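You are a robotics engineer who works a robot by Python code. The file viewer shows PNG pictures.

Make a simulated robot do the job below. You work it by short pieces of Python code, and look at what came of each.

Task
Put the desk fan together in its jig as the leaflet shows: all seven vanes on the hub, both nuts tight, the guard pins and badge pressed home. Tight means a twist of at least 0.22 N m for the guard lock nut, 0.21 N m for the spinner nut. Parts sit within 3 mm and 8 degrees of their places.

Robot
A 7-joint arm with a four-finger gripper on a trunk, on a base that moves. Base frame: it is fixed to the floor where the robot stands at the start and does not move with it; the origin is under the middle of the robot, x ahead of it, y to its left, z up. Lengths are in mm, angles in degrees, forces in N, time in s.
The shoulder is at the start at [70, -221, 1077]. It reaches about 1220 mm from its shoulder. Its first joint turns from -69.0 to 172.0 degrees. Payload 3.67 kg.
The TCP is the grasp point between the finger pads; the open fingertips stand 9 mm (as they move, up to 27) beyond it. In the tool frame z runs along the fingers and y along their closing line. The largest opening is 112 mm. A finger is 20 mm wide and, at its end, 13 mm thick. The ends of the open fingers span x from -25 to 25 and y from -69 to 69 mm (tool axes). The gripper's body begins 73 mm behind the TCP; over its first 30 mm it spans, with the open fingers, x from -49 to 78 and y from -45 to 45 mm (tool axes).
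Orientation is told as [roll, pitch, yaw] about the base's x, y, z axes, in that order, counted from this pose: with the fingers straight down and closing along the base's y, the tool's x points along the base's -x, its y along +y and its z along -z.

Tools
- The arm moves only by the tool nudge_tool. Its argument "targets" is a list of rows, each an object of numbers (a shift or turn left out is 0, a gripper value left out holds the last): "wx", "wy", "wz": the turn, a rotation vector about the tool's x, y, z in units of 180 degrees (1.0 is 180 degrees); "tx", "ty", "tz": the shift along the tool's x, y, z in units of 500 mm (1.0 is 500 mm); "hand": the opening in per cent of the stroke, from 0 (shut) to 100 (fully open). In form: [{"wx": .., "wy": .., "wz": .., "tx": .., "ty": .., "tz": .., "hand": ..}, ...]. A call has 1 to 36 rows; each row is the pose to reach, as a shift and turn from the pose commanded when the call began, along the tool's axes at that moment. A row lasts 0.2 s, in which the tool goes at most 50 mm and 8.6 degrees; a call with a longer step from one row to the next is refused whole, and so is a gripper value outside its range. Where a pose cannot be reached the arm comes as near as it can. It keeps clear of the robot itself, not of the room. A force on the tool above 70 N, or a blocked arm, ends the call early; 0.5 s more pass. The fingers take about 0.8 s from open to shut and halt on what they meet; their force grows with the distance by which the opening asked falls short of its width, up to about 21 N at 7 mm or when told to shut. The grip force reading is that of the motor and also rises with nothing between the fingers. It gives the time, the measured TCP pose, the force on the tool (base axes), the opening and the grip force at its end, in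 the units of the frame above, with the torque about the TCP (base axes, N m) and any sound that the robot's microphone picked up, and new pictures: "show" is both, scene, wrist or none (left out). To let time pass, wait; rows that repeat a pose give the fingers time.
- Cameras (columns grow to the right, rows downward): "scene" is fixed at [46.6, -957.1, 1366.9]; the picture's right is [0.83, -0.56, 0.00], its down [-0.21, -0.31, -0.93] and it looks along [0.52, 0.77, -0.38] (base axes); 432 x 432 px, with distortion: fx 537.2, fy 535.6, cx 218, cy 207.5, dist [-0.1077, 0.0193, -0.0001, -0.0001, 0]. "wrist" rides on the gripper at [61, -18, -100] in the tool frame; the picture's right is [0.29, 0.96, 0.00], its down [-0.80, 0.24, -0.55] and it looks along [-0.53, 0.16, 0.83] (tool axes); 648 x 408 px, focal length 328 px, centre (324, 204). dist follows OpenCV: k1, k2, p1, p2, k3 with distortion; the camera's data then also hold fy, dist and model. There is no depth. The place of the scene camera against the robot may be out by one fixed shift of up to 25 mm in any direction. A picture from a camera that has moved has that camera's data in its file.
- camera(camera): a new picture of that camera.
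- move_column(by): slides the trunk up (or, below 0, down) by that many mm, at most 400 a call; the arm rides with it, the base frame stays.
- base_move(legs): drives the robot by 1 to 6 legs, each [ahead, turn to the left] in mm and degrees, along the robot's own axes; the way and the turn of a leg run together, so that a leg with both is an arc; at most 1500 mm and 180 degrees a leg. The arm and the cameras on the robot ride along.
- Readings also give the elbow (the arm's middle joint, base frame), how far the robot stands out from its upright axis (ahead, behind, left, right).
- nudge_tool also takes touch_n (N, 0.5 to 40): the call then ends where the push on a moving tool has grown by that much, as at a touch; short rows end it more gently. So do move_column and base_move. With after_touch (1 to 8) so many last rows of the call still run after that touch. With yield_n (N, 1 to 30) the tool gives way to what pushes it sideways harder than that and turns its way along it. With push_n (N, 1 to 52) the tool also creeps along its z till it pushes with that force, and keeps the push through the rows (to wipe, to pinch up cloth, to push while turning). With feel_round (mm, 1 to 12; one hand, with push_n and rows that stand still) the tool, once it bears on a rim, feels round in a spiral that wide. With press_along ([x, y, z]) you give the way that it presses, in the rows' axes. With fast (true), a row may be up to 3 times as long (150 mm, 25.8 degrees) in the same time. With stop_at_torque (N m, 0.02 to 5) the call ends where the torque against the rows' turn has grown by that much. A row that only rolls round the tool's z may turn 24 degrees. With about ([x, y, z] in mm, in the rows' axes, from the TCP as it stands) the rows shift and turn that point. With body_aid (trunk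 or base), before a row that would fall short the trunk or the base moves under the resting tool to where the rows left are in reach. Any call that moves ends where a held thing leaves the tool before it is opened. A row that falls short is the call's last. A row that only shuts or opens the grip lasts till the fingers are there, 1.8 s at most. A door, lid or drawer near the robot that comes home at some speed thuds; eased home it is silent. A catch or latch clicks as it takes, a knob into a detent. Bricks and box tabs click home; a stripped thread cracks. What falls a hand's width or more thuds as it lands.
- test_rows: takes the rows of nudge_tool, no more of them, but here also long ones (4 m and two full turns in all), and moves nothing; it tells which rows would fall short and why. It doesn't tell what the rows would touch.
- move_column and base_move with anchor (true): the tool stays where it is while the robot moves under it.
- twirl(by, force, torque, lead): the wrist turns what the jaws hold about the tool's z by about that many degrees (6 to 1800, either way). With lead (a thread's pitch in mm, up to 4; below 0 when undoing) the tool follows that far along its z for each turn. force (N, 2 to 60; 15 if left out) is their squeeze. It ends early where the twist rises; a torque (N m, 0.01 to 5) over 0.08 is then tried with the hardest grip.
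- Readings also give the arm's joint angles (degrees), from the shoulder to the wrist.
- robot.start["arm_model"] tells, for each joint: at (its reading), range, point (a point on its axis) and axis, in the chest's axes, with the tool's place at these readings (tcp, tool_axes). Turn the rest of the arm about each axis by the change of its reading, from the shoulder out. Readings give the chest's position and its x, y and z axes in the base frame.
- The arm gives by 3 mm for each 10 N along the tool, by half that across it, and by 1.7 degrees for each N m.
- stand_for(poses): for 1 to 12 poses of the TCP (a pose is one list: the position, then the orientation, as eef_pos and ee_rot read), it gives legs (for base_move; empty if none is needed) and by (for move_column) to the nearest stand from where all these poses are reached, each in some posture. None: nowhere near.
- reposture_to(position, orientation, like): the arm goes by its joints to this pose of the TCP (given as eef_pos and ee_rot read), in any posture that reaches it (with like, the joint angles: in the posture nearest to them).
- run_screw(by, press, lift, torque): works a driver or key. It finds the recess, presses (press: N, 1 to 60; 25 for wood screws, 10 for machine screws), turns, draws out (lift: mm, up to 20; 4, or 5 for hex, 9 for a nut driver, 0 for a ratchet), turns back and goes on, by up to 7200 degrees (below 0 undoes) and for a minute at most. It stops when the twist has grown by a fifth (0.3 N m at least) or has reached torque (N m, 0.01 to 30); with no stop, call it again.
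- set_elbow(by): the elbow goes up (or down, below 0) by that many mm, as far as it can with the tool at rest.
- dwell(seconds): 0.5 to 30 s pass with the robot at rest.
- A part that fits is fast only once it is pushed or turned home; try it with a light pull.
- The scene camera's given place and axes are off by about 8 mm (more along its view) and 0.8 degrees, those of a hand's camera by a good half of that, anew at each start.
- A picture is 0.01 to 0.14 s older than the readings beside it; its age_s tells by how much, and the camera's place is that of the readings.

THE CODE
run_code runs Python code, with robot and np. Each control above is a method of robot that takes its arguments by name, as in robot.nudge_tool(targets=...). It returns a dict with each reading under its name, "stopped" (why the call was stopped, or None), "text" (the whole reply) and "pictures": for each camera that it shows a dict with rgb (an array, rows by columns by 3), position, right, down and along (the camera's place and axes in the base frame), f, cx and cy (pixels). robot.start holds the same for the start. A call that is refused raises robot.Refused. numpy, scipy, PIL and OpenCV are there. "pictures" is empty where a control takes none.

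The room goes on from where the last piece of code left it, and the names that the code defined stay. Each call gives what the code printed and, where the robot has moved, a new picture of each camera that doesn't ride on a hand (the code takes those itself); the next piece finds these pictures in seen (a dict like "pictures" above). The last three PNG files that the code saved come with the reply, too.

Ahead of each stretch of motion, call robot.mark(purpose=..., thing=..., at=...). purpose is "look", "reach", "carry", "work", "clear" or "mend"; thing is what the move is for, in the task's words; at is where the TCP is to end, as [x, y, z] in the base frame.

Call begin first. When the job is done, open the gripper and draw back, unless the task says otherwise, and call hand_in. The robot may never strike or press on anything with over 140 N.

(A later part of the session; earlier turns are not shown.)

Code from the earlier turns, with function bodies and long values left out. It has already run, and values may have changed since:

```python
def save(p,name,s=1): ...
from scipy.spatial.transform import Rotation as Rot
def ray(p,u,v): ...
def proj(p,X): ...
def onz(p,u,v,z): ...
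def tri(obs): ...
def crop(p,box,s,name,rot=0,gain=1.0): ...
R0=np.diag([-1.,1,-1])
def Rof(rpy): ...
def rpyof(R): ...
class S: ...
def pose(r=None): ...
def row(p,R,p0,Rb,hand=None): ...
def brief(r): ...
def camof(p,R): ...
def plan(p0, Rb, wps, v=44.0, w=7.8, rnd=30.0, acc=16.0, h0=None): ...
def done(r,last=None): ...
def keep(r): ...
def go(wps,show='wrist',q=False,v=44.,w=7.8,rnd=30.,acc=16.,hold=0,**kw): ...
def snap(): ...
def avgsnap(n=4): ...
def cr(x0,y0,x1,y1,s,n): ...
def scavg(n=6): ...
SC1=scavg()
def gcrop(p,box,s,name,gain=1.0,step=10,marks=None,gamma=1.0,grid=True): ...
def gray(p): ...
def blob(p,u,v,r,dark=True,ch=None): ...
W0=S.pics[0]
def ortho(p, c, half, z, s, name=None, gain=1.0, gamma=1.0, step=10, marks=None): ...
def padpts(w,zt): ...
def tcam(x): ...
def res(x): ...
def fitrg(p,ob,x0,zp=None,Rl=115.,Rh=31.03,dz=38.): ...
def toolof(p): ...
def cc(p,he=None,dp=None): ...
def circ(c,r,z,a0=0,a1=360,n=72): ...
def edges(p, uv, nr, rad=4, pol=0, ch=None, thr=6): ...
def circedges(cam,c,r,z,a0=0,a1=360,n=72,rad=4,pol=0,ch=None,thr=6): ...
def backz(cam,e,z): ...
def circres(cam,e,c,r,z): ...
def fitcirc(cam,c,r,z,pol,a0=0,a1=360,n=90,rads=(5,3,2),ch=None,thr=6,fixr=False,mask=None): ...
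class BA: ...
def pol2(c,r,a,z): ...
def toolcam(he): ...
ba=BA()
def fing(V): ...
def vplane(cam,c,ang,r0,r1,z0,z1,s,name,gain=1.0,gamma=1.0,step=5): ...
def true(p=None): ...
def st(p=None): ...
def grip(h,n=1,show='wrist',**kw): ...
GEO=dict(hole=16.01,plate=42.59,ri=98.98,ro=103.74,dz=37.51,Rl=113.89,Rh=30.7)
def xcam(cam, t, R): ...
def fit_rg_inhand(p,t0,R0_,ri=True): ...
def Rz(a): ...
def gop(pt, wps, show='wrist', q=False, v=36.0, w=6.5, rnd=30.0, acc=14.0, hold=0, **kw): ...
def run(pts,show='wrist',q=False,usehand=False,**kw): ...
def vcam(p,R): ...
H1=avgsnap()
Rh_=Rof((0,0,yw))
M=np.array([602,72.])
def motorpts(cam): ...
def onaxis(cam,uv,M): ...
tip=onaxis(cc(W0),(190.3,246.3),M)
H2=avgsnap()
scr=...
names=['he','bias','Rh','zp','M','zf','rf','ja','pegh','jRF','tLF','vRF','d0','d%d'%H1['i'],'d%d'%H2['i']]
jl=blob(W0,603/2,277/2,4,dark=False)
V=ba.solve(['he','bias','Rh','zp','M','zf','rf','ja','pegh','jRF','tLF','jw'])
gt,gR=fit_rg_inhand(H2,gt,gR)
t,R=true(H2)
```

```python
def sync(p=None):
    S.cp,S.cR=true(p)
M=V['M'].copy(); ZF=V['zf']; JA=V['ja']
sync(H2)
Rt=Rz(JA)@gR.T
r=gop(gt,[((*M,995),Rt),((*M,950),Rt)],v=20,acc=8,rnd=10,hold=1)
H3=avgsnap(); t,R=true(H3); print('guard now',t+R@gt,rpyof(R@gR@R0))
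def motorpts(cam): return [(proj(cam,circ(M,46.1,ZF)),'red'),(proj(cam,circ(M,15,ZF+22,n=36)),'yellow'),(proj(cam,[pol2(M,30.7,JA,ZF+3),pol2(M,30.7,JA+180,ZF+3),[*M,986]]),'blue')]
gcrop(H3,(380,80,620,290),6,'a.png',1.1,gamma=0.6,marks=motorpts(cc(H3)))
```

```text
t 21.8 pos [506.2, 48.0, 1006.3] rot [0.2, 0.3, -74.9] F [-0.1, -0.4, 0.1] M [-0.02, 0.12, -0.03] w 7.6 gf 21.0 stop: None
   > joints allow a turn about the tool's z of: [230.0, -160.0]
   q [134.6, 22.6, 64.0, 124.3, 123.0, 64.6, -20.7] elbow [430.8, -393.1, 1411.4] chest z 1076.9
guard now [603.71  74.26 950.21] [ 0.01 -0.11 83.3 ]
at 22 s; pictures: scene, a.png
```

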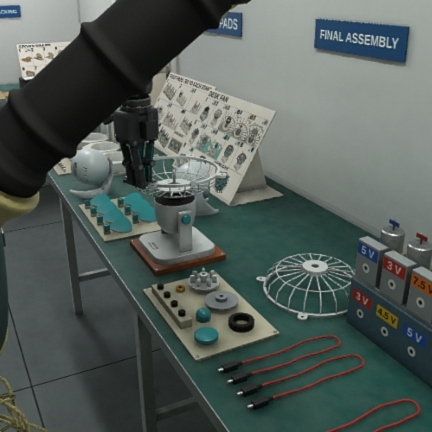

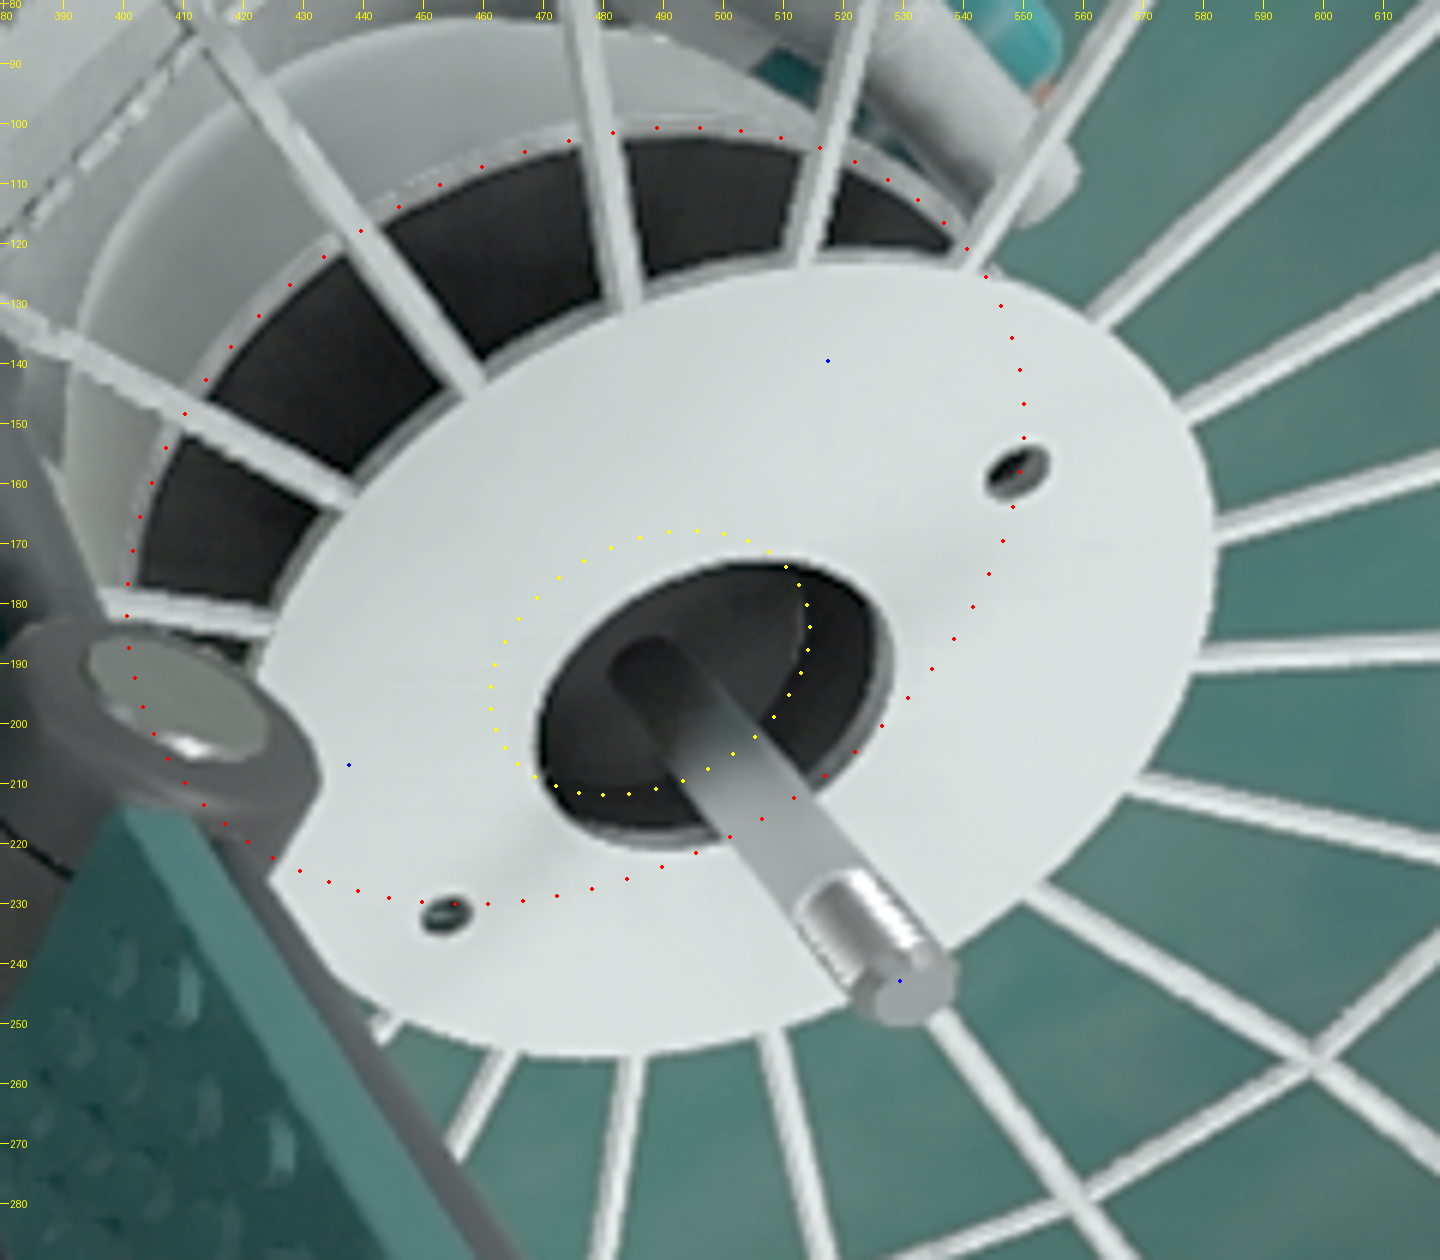

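```python
cam=cc(H3)
c,r_,e,rms,n=fitcirc(cam,M,46.1,ZF,1,rads=(4,2,2),n=200,thr=15,fixr=True,mask=lambda e:(e[:,1]<180)&((e[:,0]<530)|(e[:,1]<121))); print(c,r_,rms,len(e),n)
for z in (ZF-2,ZF+2,ZF+4): print(z,fitcirc(cam,M,46.1,z,1,rads=(4,2,2),n=200,thr=15,fixr=False,mask=lambda e:(e[:,1]<180)&((e[:,0]<530)|(e[:,1]<121)))[:2])
g_t,g_R=fit_rg_inhand(H3,gt,gR); print(g_t)
for z in (984,986,988): print(z,onz(cam,530,243.5,z))
for z in (938,939,940,941,942): print(z,onz(cam,488,191,z), fitcirc(cam,M,15,z,-1,a0=-100,a1=60,rads=(3,2),thr=2,fixr=True)[0])
print(S.cp+S.cR@gt, pose()[0]+pose()[1]@gt)
```

```text
[604.95  71.74] 46.1 0.21871739081959773 63 63
915.0764278757189 (array([605.88,  71.7 ]), np.float64(46.08733806330571))
919.0764278757189 (array([603.02,  72.43]), np.float64(45.110721402066524))
921.0764278757189 (array([601.58,  72.79]), np.float64(44.622323512692184))
fit [-0.03 -0.05  0.08  0.07  0.01 -0.19] inl 0.86 [0.07 0.08 0.1  0.17]
[-0.47 99.76 54.82]
984 [606.92  71.44 984.  ]
986 [604.64  72.02 986.  ]
988 [602.37  72.6  988.  ]
938 [605.34  72.01 938.  ] [603.94  72.45]
939 [604.53  72.21 939.  ] [603.01  72.67]
940 [603.71  72.42 940.  ] [602.08  72.89]
941 [602.9   72.62 941.  ] [603.94  70.09]
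942 [602.09  72.83 942.  ] [603.06  70.37]
[604.18  72.1  950.  ] [602.78  73.9  951.91]
at 22 s; pictures: none, as the robot has not moved
```

```python
sync(H3); gt,gR=g_t,g_R; Rt=Rz(JA)@gR.T
Mx=np.array([604.7,71.9])
robot.mark(purpose='carry',thing='rear guard',at=list(np.array([*Mx,ZF+2.5])-Rt@gt))
r=gop(gt,[((*Mx,945),Rt),((*Mx,929),Rt)],v=5,acc=3,rnd=2,hold=1,touch_n=3)
H4=avgsnap(); t,R=true(H4); print('guard now',t+R@gt,rpyof(R@gR@R0))
gcrop(H4,(380,80,620,290),6,'a.png',1.1,gamma=0.6,marks=motorpts(cc(H4)))
```

```text
t 23.1 pos [509.2, 45.9, 997.0] rot [0.1, 0.3, -74.9] F [0.6, 0.5, -0.6] M [0.01, 0.08, 0.0] w 7.6 gf 21.4 stop: stopped in row 4: the force on the tool changed by as much as was asked; the commanded pose now lies on the row's line, as far along as the tool got
   > joints allow a turn about the tool's z of: [230.0, -160.0]
   > stopped in row 4: the force on the tool changed by as much as was asked; the commanded pose now lies on the row's line, as far along as the tool got
   q [134.0, 22.6, 63.3, 124.5, 122.1, 64.1, -20.5] elbow [434.2, -393.3, 1403.4] chest z 1076.8
guard now [605.65  72.09 941.74] [ 0.1  -0.2  83.54]
at 23 s; pictures: scene, a.png
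```

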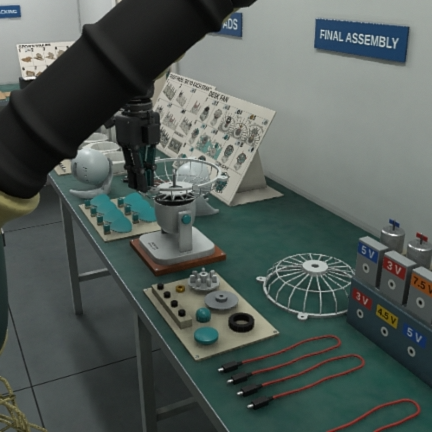

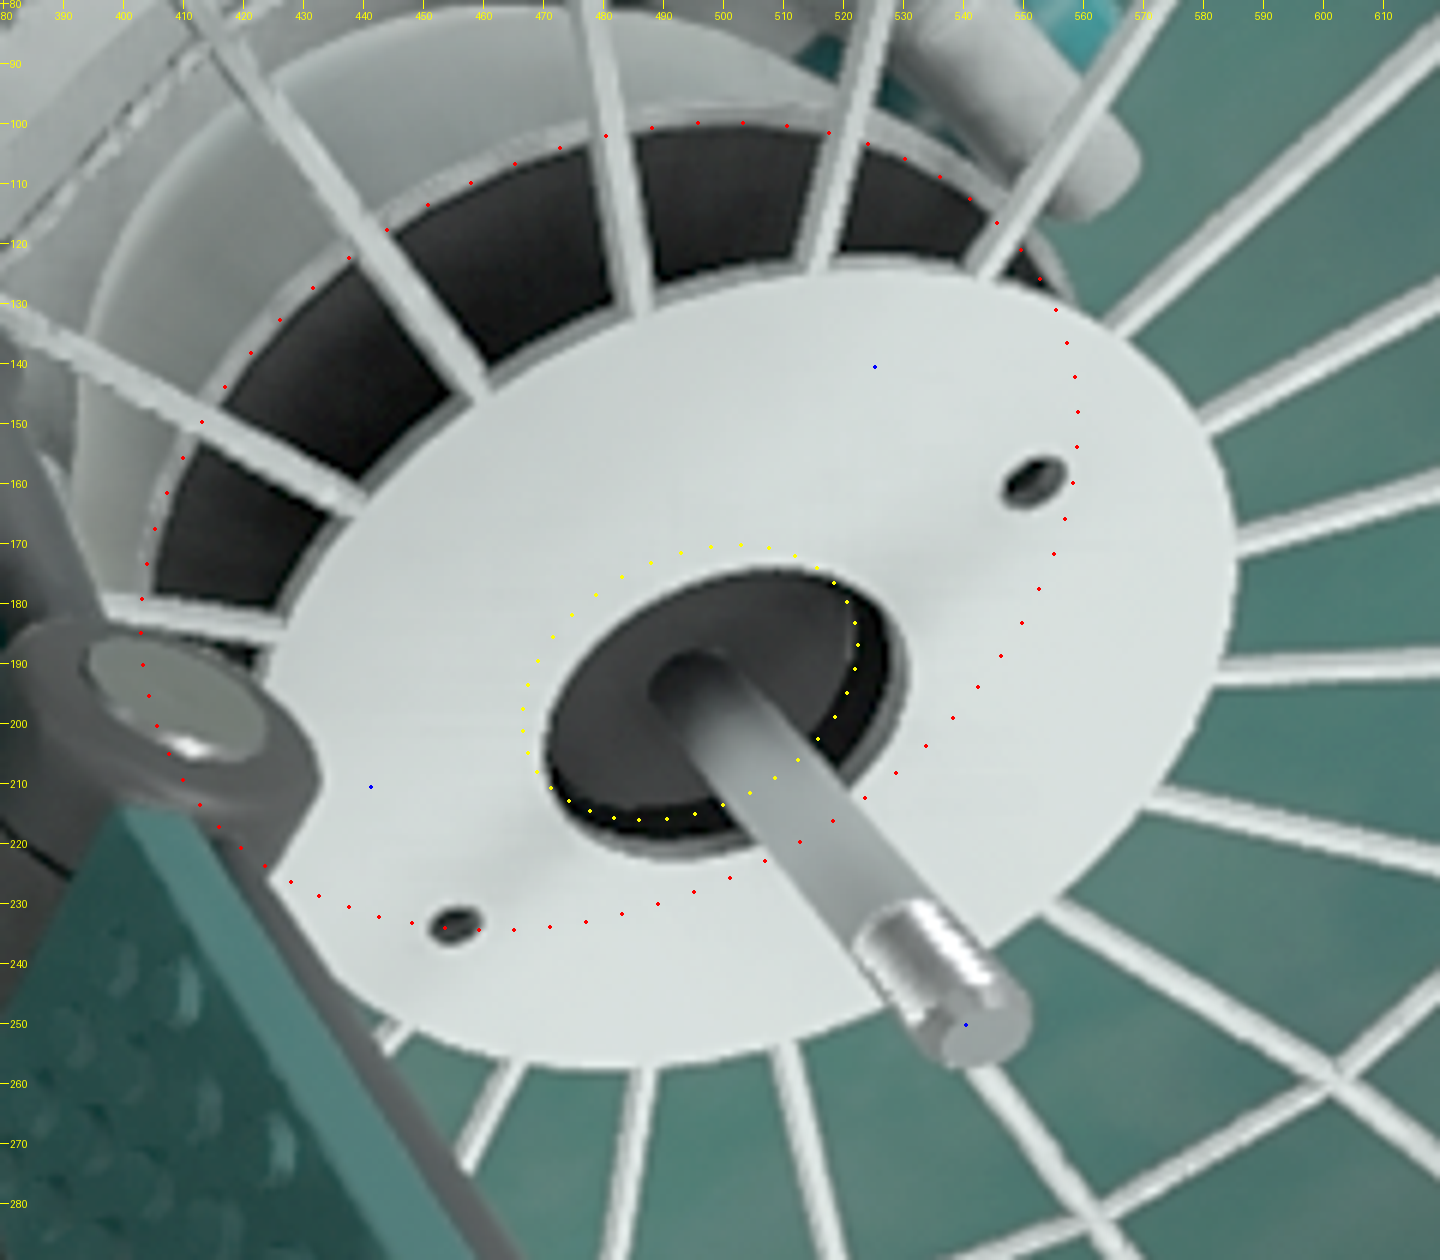

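```python
g_t,g_R=fit_rg_inhand(H4,gt,gR); print(g_t); t,R=true(H4); print('guard now',t+R@g_t,rpyof(R@g_R@R0))
cam=cc(H4)
mk=lambda e:(e[:,1]<180)&((e[:,0]<530)|(e[:,1]<121))
c,r_,e,rms,n=fitcirc(cam,M,46.1,ZF,1,rads=(4,2,2),n=200,thr=15,fixr=True,mask=mk); print(c,r_,rms,len(e),n)
for z in (938,939,940,941): 
    c,r_,e2,rms,n=fitcirc(cam,M,15,z,-1,a0=-130,a1=60,rads=(2,2),thr=3); print(z,onz(cam,495.5,194.5,z),c,r_,rms)
print(onz(cam,541.7,250.7,986))
gcrop(H4,(450,150,560,265),12,'a.png',1.1,gamma=0.5,marks=[(e2,'red')])
```

```text
fit [ 0.02  0.51 -1.45 -0.83  0.06  0.1 ] inl 0.9 [0.08 0.05 0.19 0.07]
[ -0.45 100.26  53.37]
guard now [606.13  72.23 943.19] [-0.64 -0.56 83.44]
[604.71  72.3 ] 46.1 0.21574773033456895 64 64
938 [605.83  72.21 938.  ] [603.66  72.8 ] 15.106851135285464 0.20073092689107622
939 [604.99  72.41 939.  ] [602.83  73.  ] 15.004486671856471 0.2026171259507787
940 [604.14  72.61 940.  ] [601.92  73.2 ] 14.96464802347329 0.22046380862587664
941 [603.3   72.81 941.  ] [604.67  71.4 ] 15.17186399304172 0.1288143663565725
[604.83  72.2  986.  ]
at 23 s; pictures: a.png
```

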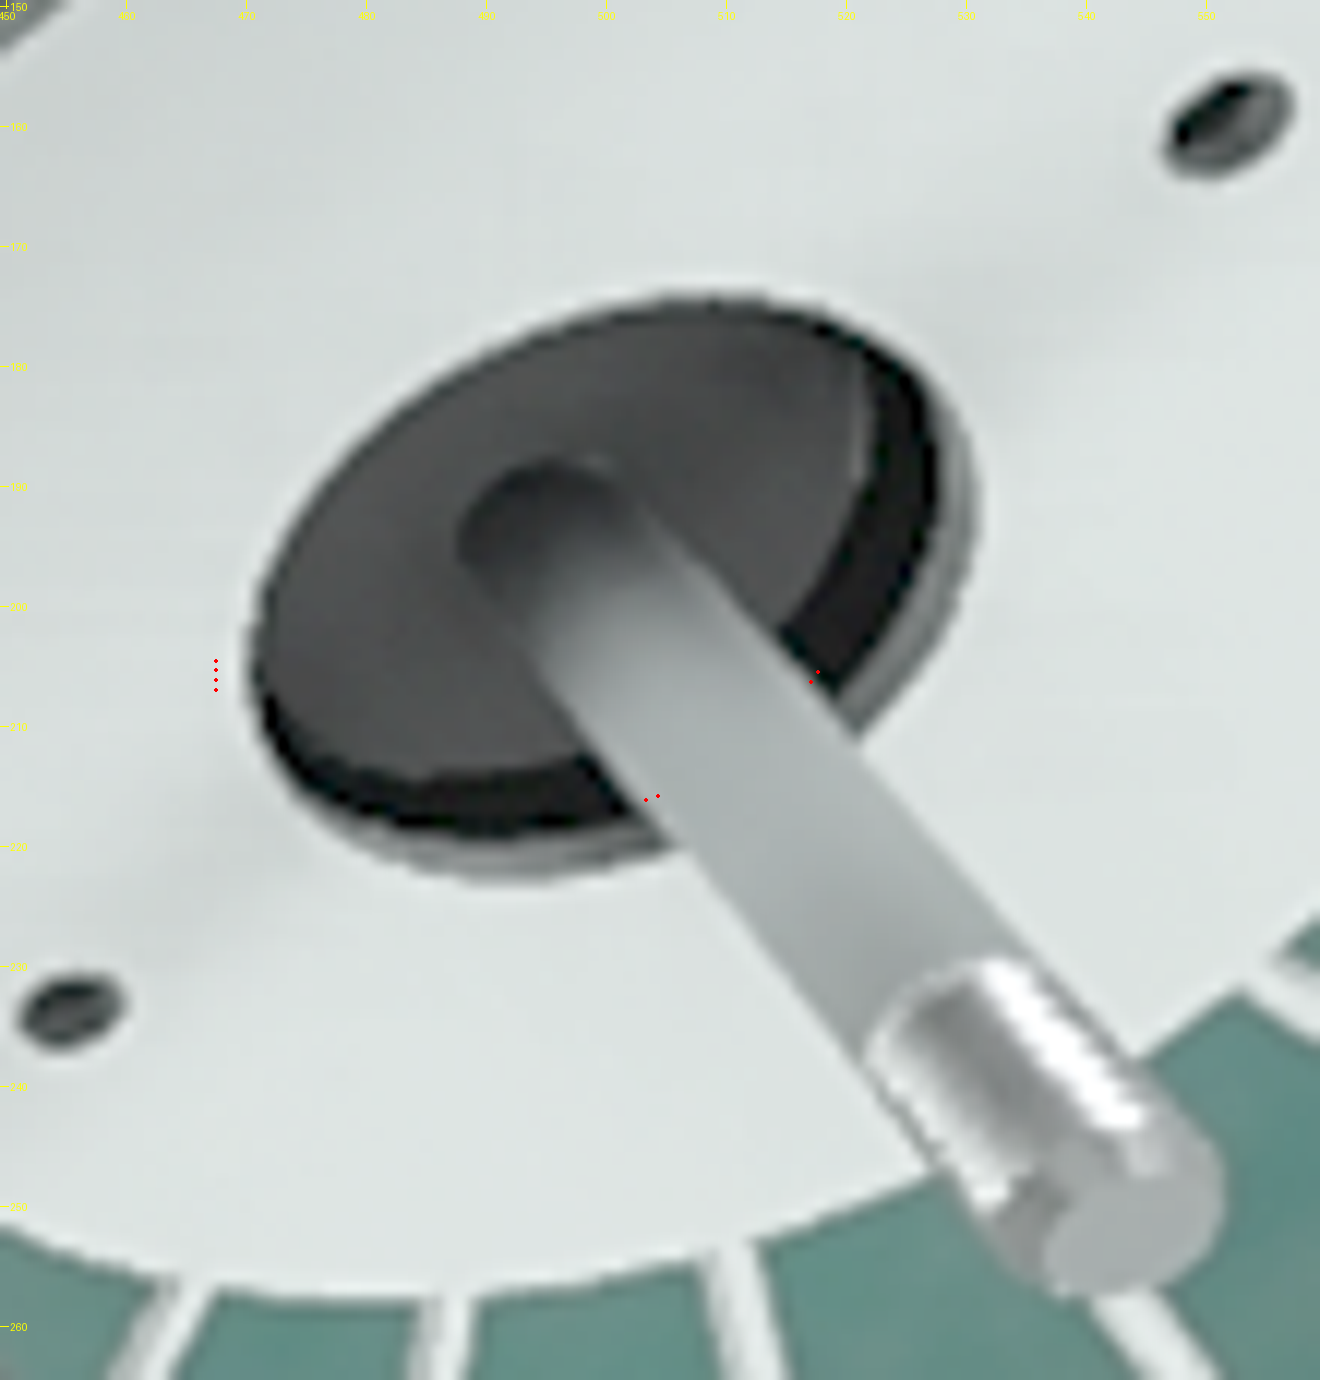

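```python
def rel(ds,show='wrist',q=False,hand=None,yaw=None,**kw):
    # rows given as base-frame shifts from the commanded pose
    pts=[(S.cp+np.array(d,float),S.cR if yaw is None else Rz(yaw[i])@S.cR,None if hand is None else hand[i]) for i,d in enumerate(ds)]
    return run(pts,show,q,hand is not None,**kw)
sync(H4)
r=rel([(-1.0,0,.5),(-1.7,0,.3),(-1.7,0,-1.5),(-1.7,0,-4),(-1.7,0,-8),(-1.7,0,-12),(-1.7,0,-12)],touch_n=3)
def gstate():
    global gt,gR
    p=avgsnap(); gt,gR=fit_rg_inhand(p,gt,gR); t,R=true(p); print('guard now',t+R@gt,rpyof(R@gR@R0))
    cam=cc(p); print('axis',fitcirc(cam,M,46.1,ZF,1,rads=(4,2,2),n=200,thr=15,fixr=True,mask=mk)[0])
    gcrop(p,(400,90,620,290),6,'a.png',1.1,gamma=0.6); return p
gt,gR=g_t,g_R
H5=gstate()
```

```text
t 24.7 pos [507.2, 44.7, 983.9] rot [0.2, 0.3, -74.8] F [-0.5, 1.9, -0.7] M [0.02, 0.11, 0.12] w 7.3 gf 20.9 stop: None
   > joints allow a turn about the tool's z of: [230.0, -160.0]
   q [133.4, 22.4, 62.7, 125.2, 120.9, 63.0, -19.9] elbow [439.8, -391.7, 1405.2] chest z 1076.9
fit [ 0.14 -0.1   0.23  0.12 -0.01  0.09] inl 0.82 [0.11 0.04 0.07 0.1 ]
guard now [602.9   72.26 930.57] [-0.49 -0.44 83.43]
axis [603.39  72.33]
at 25 s; pictures: scene, a.png
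```

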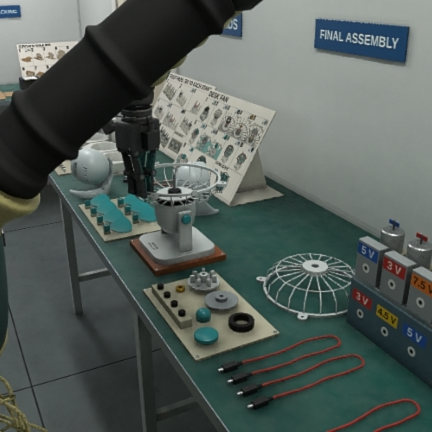

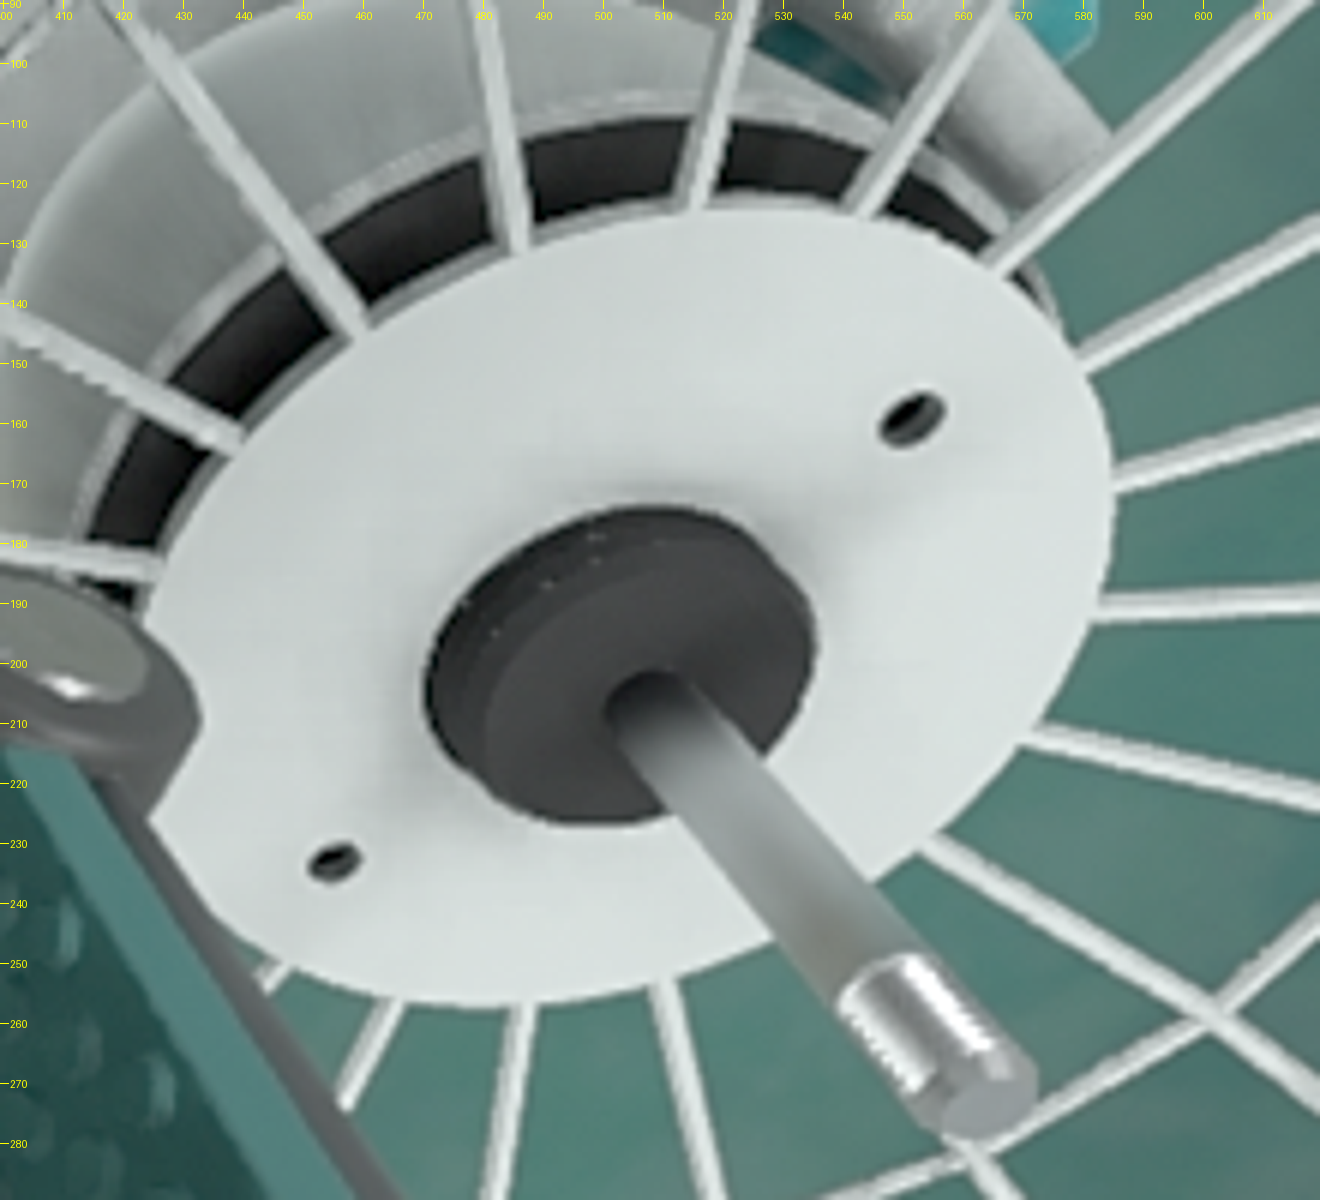

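```python
r=rel([(0.2,.4,-2),(0.3,.6,-5),(0.3,.6,-8),(0.3,.6,-10),(0.3,.6,-12),(0.3,.6,-12)],touch_n=3)
H6=gstate()
```

```text
t 26.1 pos [507.6, 46.9, 977.7] rot [0.0, 0.0, -75.0] F [-2.5, -0.6, 0.7] M [-0.02, 0.08, 0.04] w 7.3 gf 20.9 stop: stopped in row 4: the force on the tool changed by as much as was asked; the commanded pose now lies on the row's line, as far along as the tool got
   > joints allow a turn about the tool's z of: [230.0, -160.0]
   > stopped in row 4: the force on the tool changed by as much as was asked; the commanded pose now lies on the row's line, as far along as the tool got
   q [133.1, 21.8, 62.3, 125.1, 120.5, 62.6, -19.2] elbow [441.7, -382.5, 1401.9] chest z 1076.9
fit [-0.08 -0.32  1.11  0.58 -0.03 -0.46] inl 0.86 [-1.09 -0.94 -0.02 -0.82]
guard now [604.03  72.3  921.78] [ 0.11  0.21 83.56]
axis [603.91  71.96]
at 26 s; pictures: scene, a.png
```

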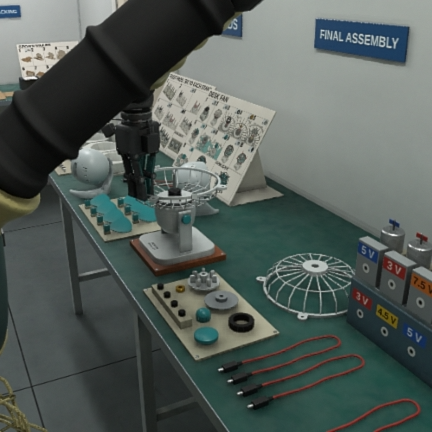

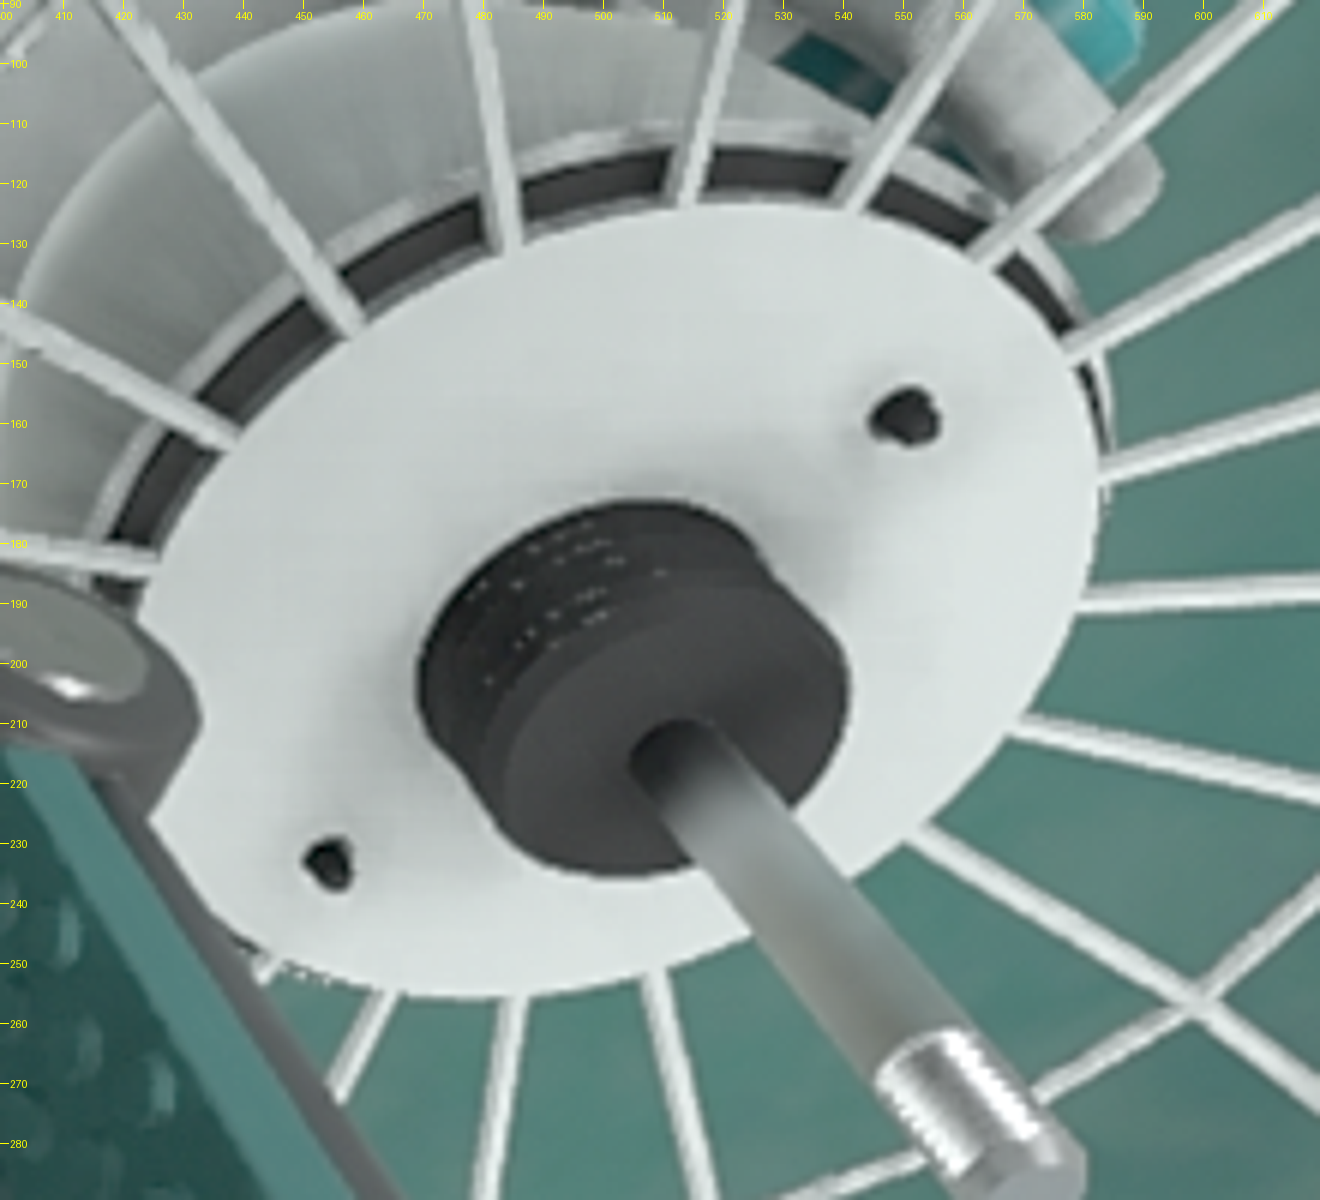

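```python
gcrop(H1,(0,0,240,205),6.5,'a.png',1.1,gamma=0.8)
gcrop(W0,(0,0,170,130),8,'b.png',1.1,gamma=0.8)
gcrop(SC1,(140,260,285,365),10,'c.png',1.1,gamma=0.8)
```

```text
at 26 s; pictures: a.png, b.png, c.png
```

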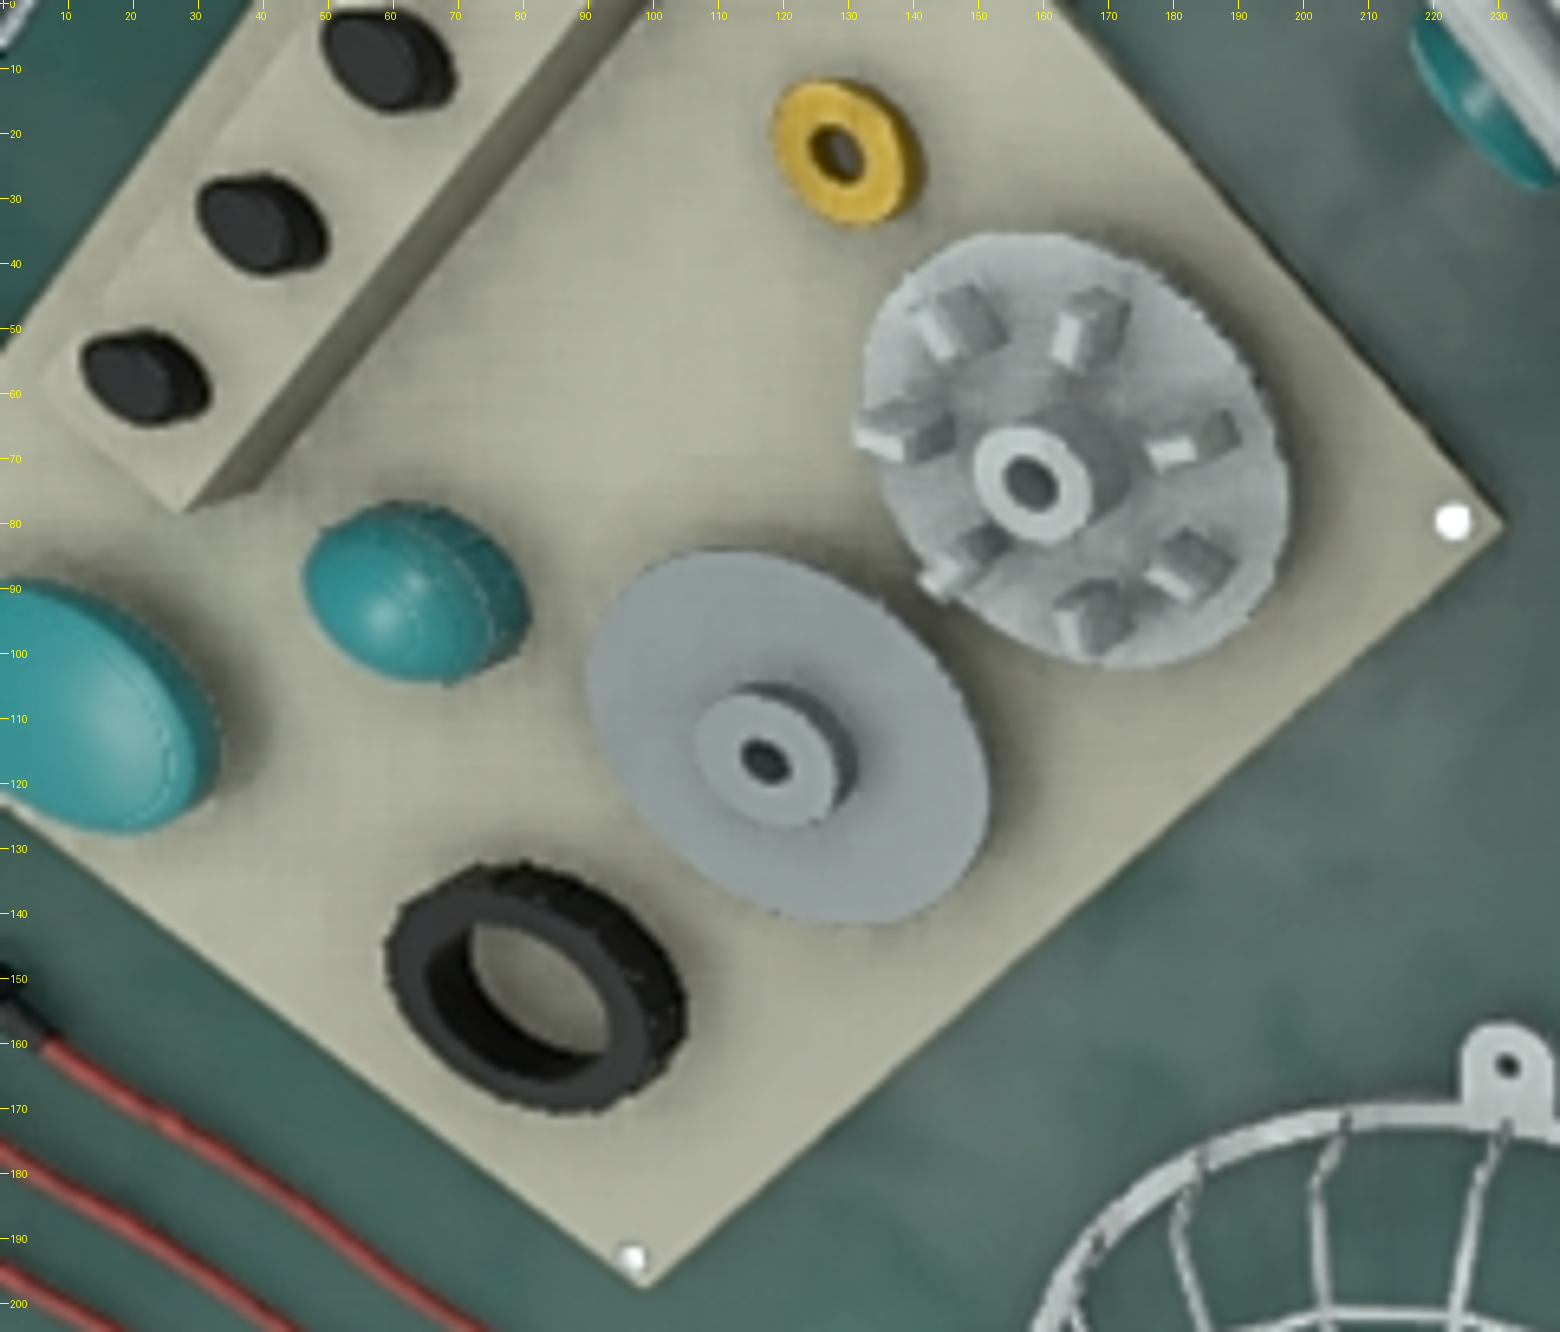

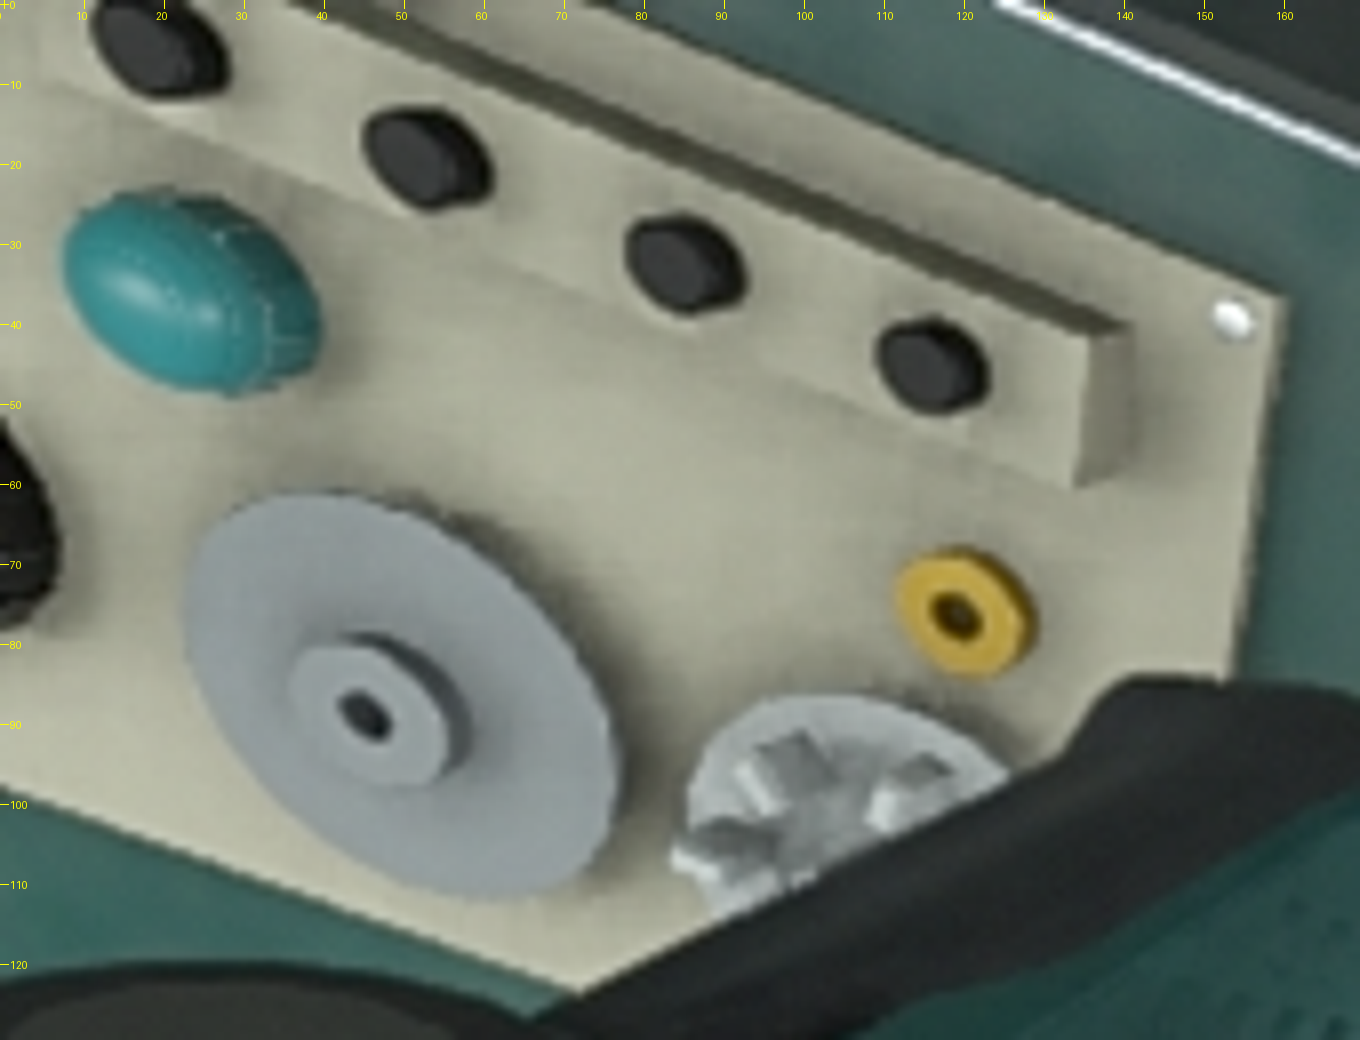

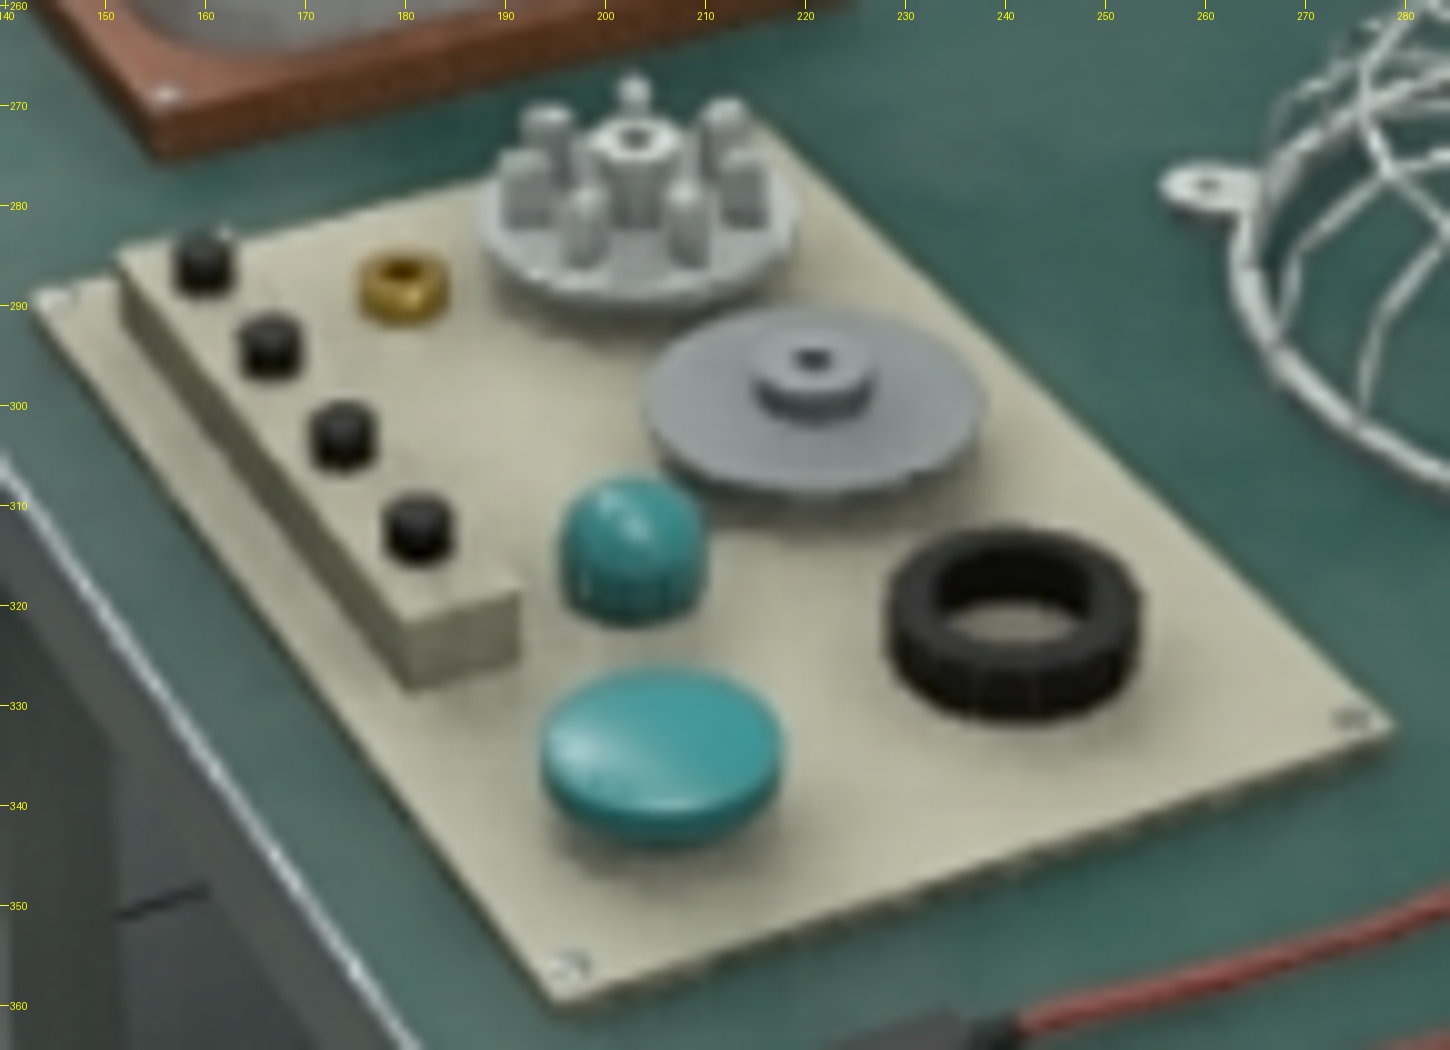

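```python
def sccam(x,p=None):
    p=p or SC1; Rm=Rot.from_rotvec(np.radians(x[3:6])).as_matrix()@np.c_[p['right'],p['down'],p['along']]
    o=dict(p); o['position']=p['position']+x[:3]; o['right'],o['down'],o['along']=Rm.T; return o
ba.var('sc',np.zeros(6),[15,15,15,.8,.8,.8])
def scpoint(uv,fn,sig=0.4): ba.terms.append(lambda V:(proj(sccam(V['sc']),fn(V))[0]-np.array(uv))/sig)
P={'spacer':([(H1,128.4,23),(W0,118.9,76.3)],(179.8,286.6)),'cap':([(H1,117.3,116.7),(W0,45.1,89)],(220.7,295.4)),
   'hub':([(H1,157.9,73.8)],(203,273.4)),'tLB':([(H1,223,79.7)],None),'tRB':([(H1,96.6,193)],(274.5,331.3)),'tRF':([(H2,161.5,239.7)],(196.3,356)),
   'fl1':([(H1,231.4,163.3)],(260.2,278)),'fl0':([(H1,150.3,221.5)],(301.7,316.1)),'nut':([(H1,80.2,153.4)],(240.8,319.4))}
for n,(L_,s_) in P.items():
    if s_ is None: continue
    X,e_=tri([(cc(p),u,v) for p,u,v in L_]+[(SC1,*s_)]); ba.var(n,X)
    for p,u,v in L_: ba.point(p,(u,v),lambda V,n=n:V[n],0.35)
    scpoint(s_,lambda V,n=n:V[n])
scpoint((156,268.9),lambda V:V['jRF'],.6); scpoint((144.8,289.5),lambda V:V['tLF'],.6)
scpoint((297.6,232.2),lambda V:pol2(V['g0'],V['Rl'],V['g0'][2],V['zp']+V['dz']))
scpoint((262.5,208.9),lambda V:pol2(V['g0'],V['Rl'],V['g0'][2]-90,V['zp']+V['dz']))
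scpoint((350,219.8),lambda V:pol2(V['g0'],V['Rl'],V['g0'][2]+90,V['zp']+V['dz']))
scpoint((303.9,227.8),lambda V:[*V['g0'][:2],V['zp']]); scpoint((173.8,197.6),lambda V:[*V['M'],V['zf']],.6)
ba.var('ztip',986); scpoint((173.4,168.8),lambda V:[*V['M'],V['ztip']],.6)
ba.point(H3,(530,243.5),lambda V:[*V['M'],V['ztip']],.5); ba.point(H4,(541.7,250.7),lambda V:[*V['M'],V['ztip']],.5); ba.point(W0,(190.3,246.3),lambda V:[*V['M'],V['ztip']],.5)
V=ba.solve(['he','sc','zp','M','zf','ztip','jRF','tLF']+[n for n in P if n!='tLB'])
```

```text
he [ 4.48 -1.2   0.67  0.46  0.13  0.21] +- [0.31 0.22 0.86 0.04 0.04 0.07]
sc [ 2.43 17.55 -8.22 -0.08 -0.06  0.33] +- [2.46 4.97 4.72 0.26 0.16 0.15]
zp 782.17 +- 1.06
M [604.15  72.13] +- [0.34 0.27]
zf 917.21 +- 0.99
ztip 986.39 +- 0.95
jRF [512.63  -0.15 790.69] +- [0.66 0.66 1.75]
tLF [459.19 -53.32 782.53] +- [0.6  0.77 1.71]
spacer [517.99 -94.43 790.22] +- [0.46 0.54 1.27]
cap [ 559.49 -184.9   801.48] +- [0.52 0.72 1.28]
hub [ 568.51 -105.31  811.46] +- [0.52 0.68 1.39]
tRB [ 588.11 -318.06  783.17] +- [0.73 1.24 1.48]
tRF [ 432.1  -300.55  783.27] +- [0.72 1.39 1.55]
fl1 [ 687.11 -147.69  783.16] +- [0.66 0.75 1.39]
fl0 [ 663.93 -307.98  782.67] +- [0.78 1.16 1.47]
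nut [ 549.15 -266.2   794.68] +- [0.66 1.12 1.46]
cost 215.1 n 916
at 26 s; pictures: none, as the robot has not moved
```

```python
S.he=V['he'].copy(); SCc=V['sc'].copy(); M=V['M'].copy(); ZF=V['zf']
cs=sccam(SCc)
print('badge',tri([(cs,205.6,333),(cc(H2),189.3,241.5)]),'spinner',tri([(cs,202.7,309.5),(cc(H1),59,93),(cc(H2),227,222)]))
r=rel([(-.3,0,-1),(-.3,0,-1.8),(-.3,0,-1.8)],show='none')
robot.mark(purpose='clear',thing='rear guard',at=list(S.cp+[0,0,35]))
r=grip(24,1,show='none')
NUT=np.array([549.15,-266.2]); Rn=Rof((0,0,-80))
p0=S.cp.copy()
robot.mark(purpose='reach',thing='guard lock nut',at=[*NUT,810])
r=go([(p0+[0,0,45],S.cR,24),((520,-90,1015),Rn,45),((*NUT,900),Rn,51),((*NUT,850),Rn,51)],rnd=22,hold=1)
N0=avgsnap(); st()
crop(N0,(0,0,648,408),2.4,'a.png',gain=1.2)
```

```text
badge (array([ 469.98, -268.67,  796.41]), [0.95, 0.95]) spinner (array([ 502.62, -205.82,  799.59]), [1.83, 1.66, 2.88])
t 26.8 pos [506.9, 47.4, 976.5] rot [0.2, -0.1, -75.0] F [-1.4, -0.3, 1.7] M [0.01, -0.02, 0.04] w 7.3 gf 21.0 stop: None
   > joints allow a turn about the tool's z of: [230.0, -160.0]
   q [133.1, 21.8, 62.2, 125.2, 120.2, 62.4, -19.0] elbow [441.7, -382.5, 1401.9] chest z 1076.9
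t 27.4 pos [507.3, 46.4, 975.6] rot [0.2, -0.1, -75.0] F [-0.6, -0.1, 0.1] M [-0.02, -0.01, 0.02] w 26.4 gf 0.1 stop: None
   > mean force: [-0.37, 0.12, 0.61]
   > joints allow a turn about the tool's z of: [230.0, -160.0]
   q [133.0, 21.8, 62.1, 125.3, 120.1, 62.4, -19.0] elbow [441.7, -382.5, 1401.9] chest z 1076.8
t 30.4 pos [552.4, -267.3, 849.6] rot [0.1, -0.1, -79.8] F [0.4, 0.1, -0.5] M [0.01, 0.01, 0.0] w 57.0 gf 0.1 stop: None
   > joints allow a turn about the tool's z of: [210.0, -130.0]
   q [131.3, 56.8, 40.6, 130.8, 98.2, 66.6, -37.3] elbow [315.1, -644.5, 1258.0] chest z 1076.9
true [ 552.08 -266.71  849.86] [  0.21   0.01 -79.84] cmd [ 549.15 -266.2   850.  ] [  0.   0. -80.]
at 30 s; pictures: scene, a.png
```

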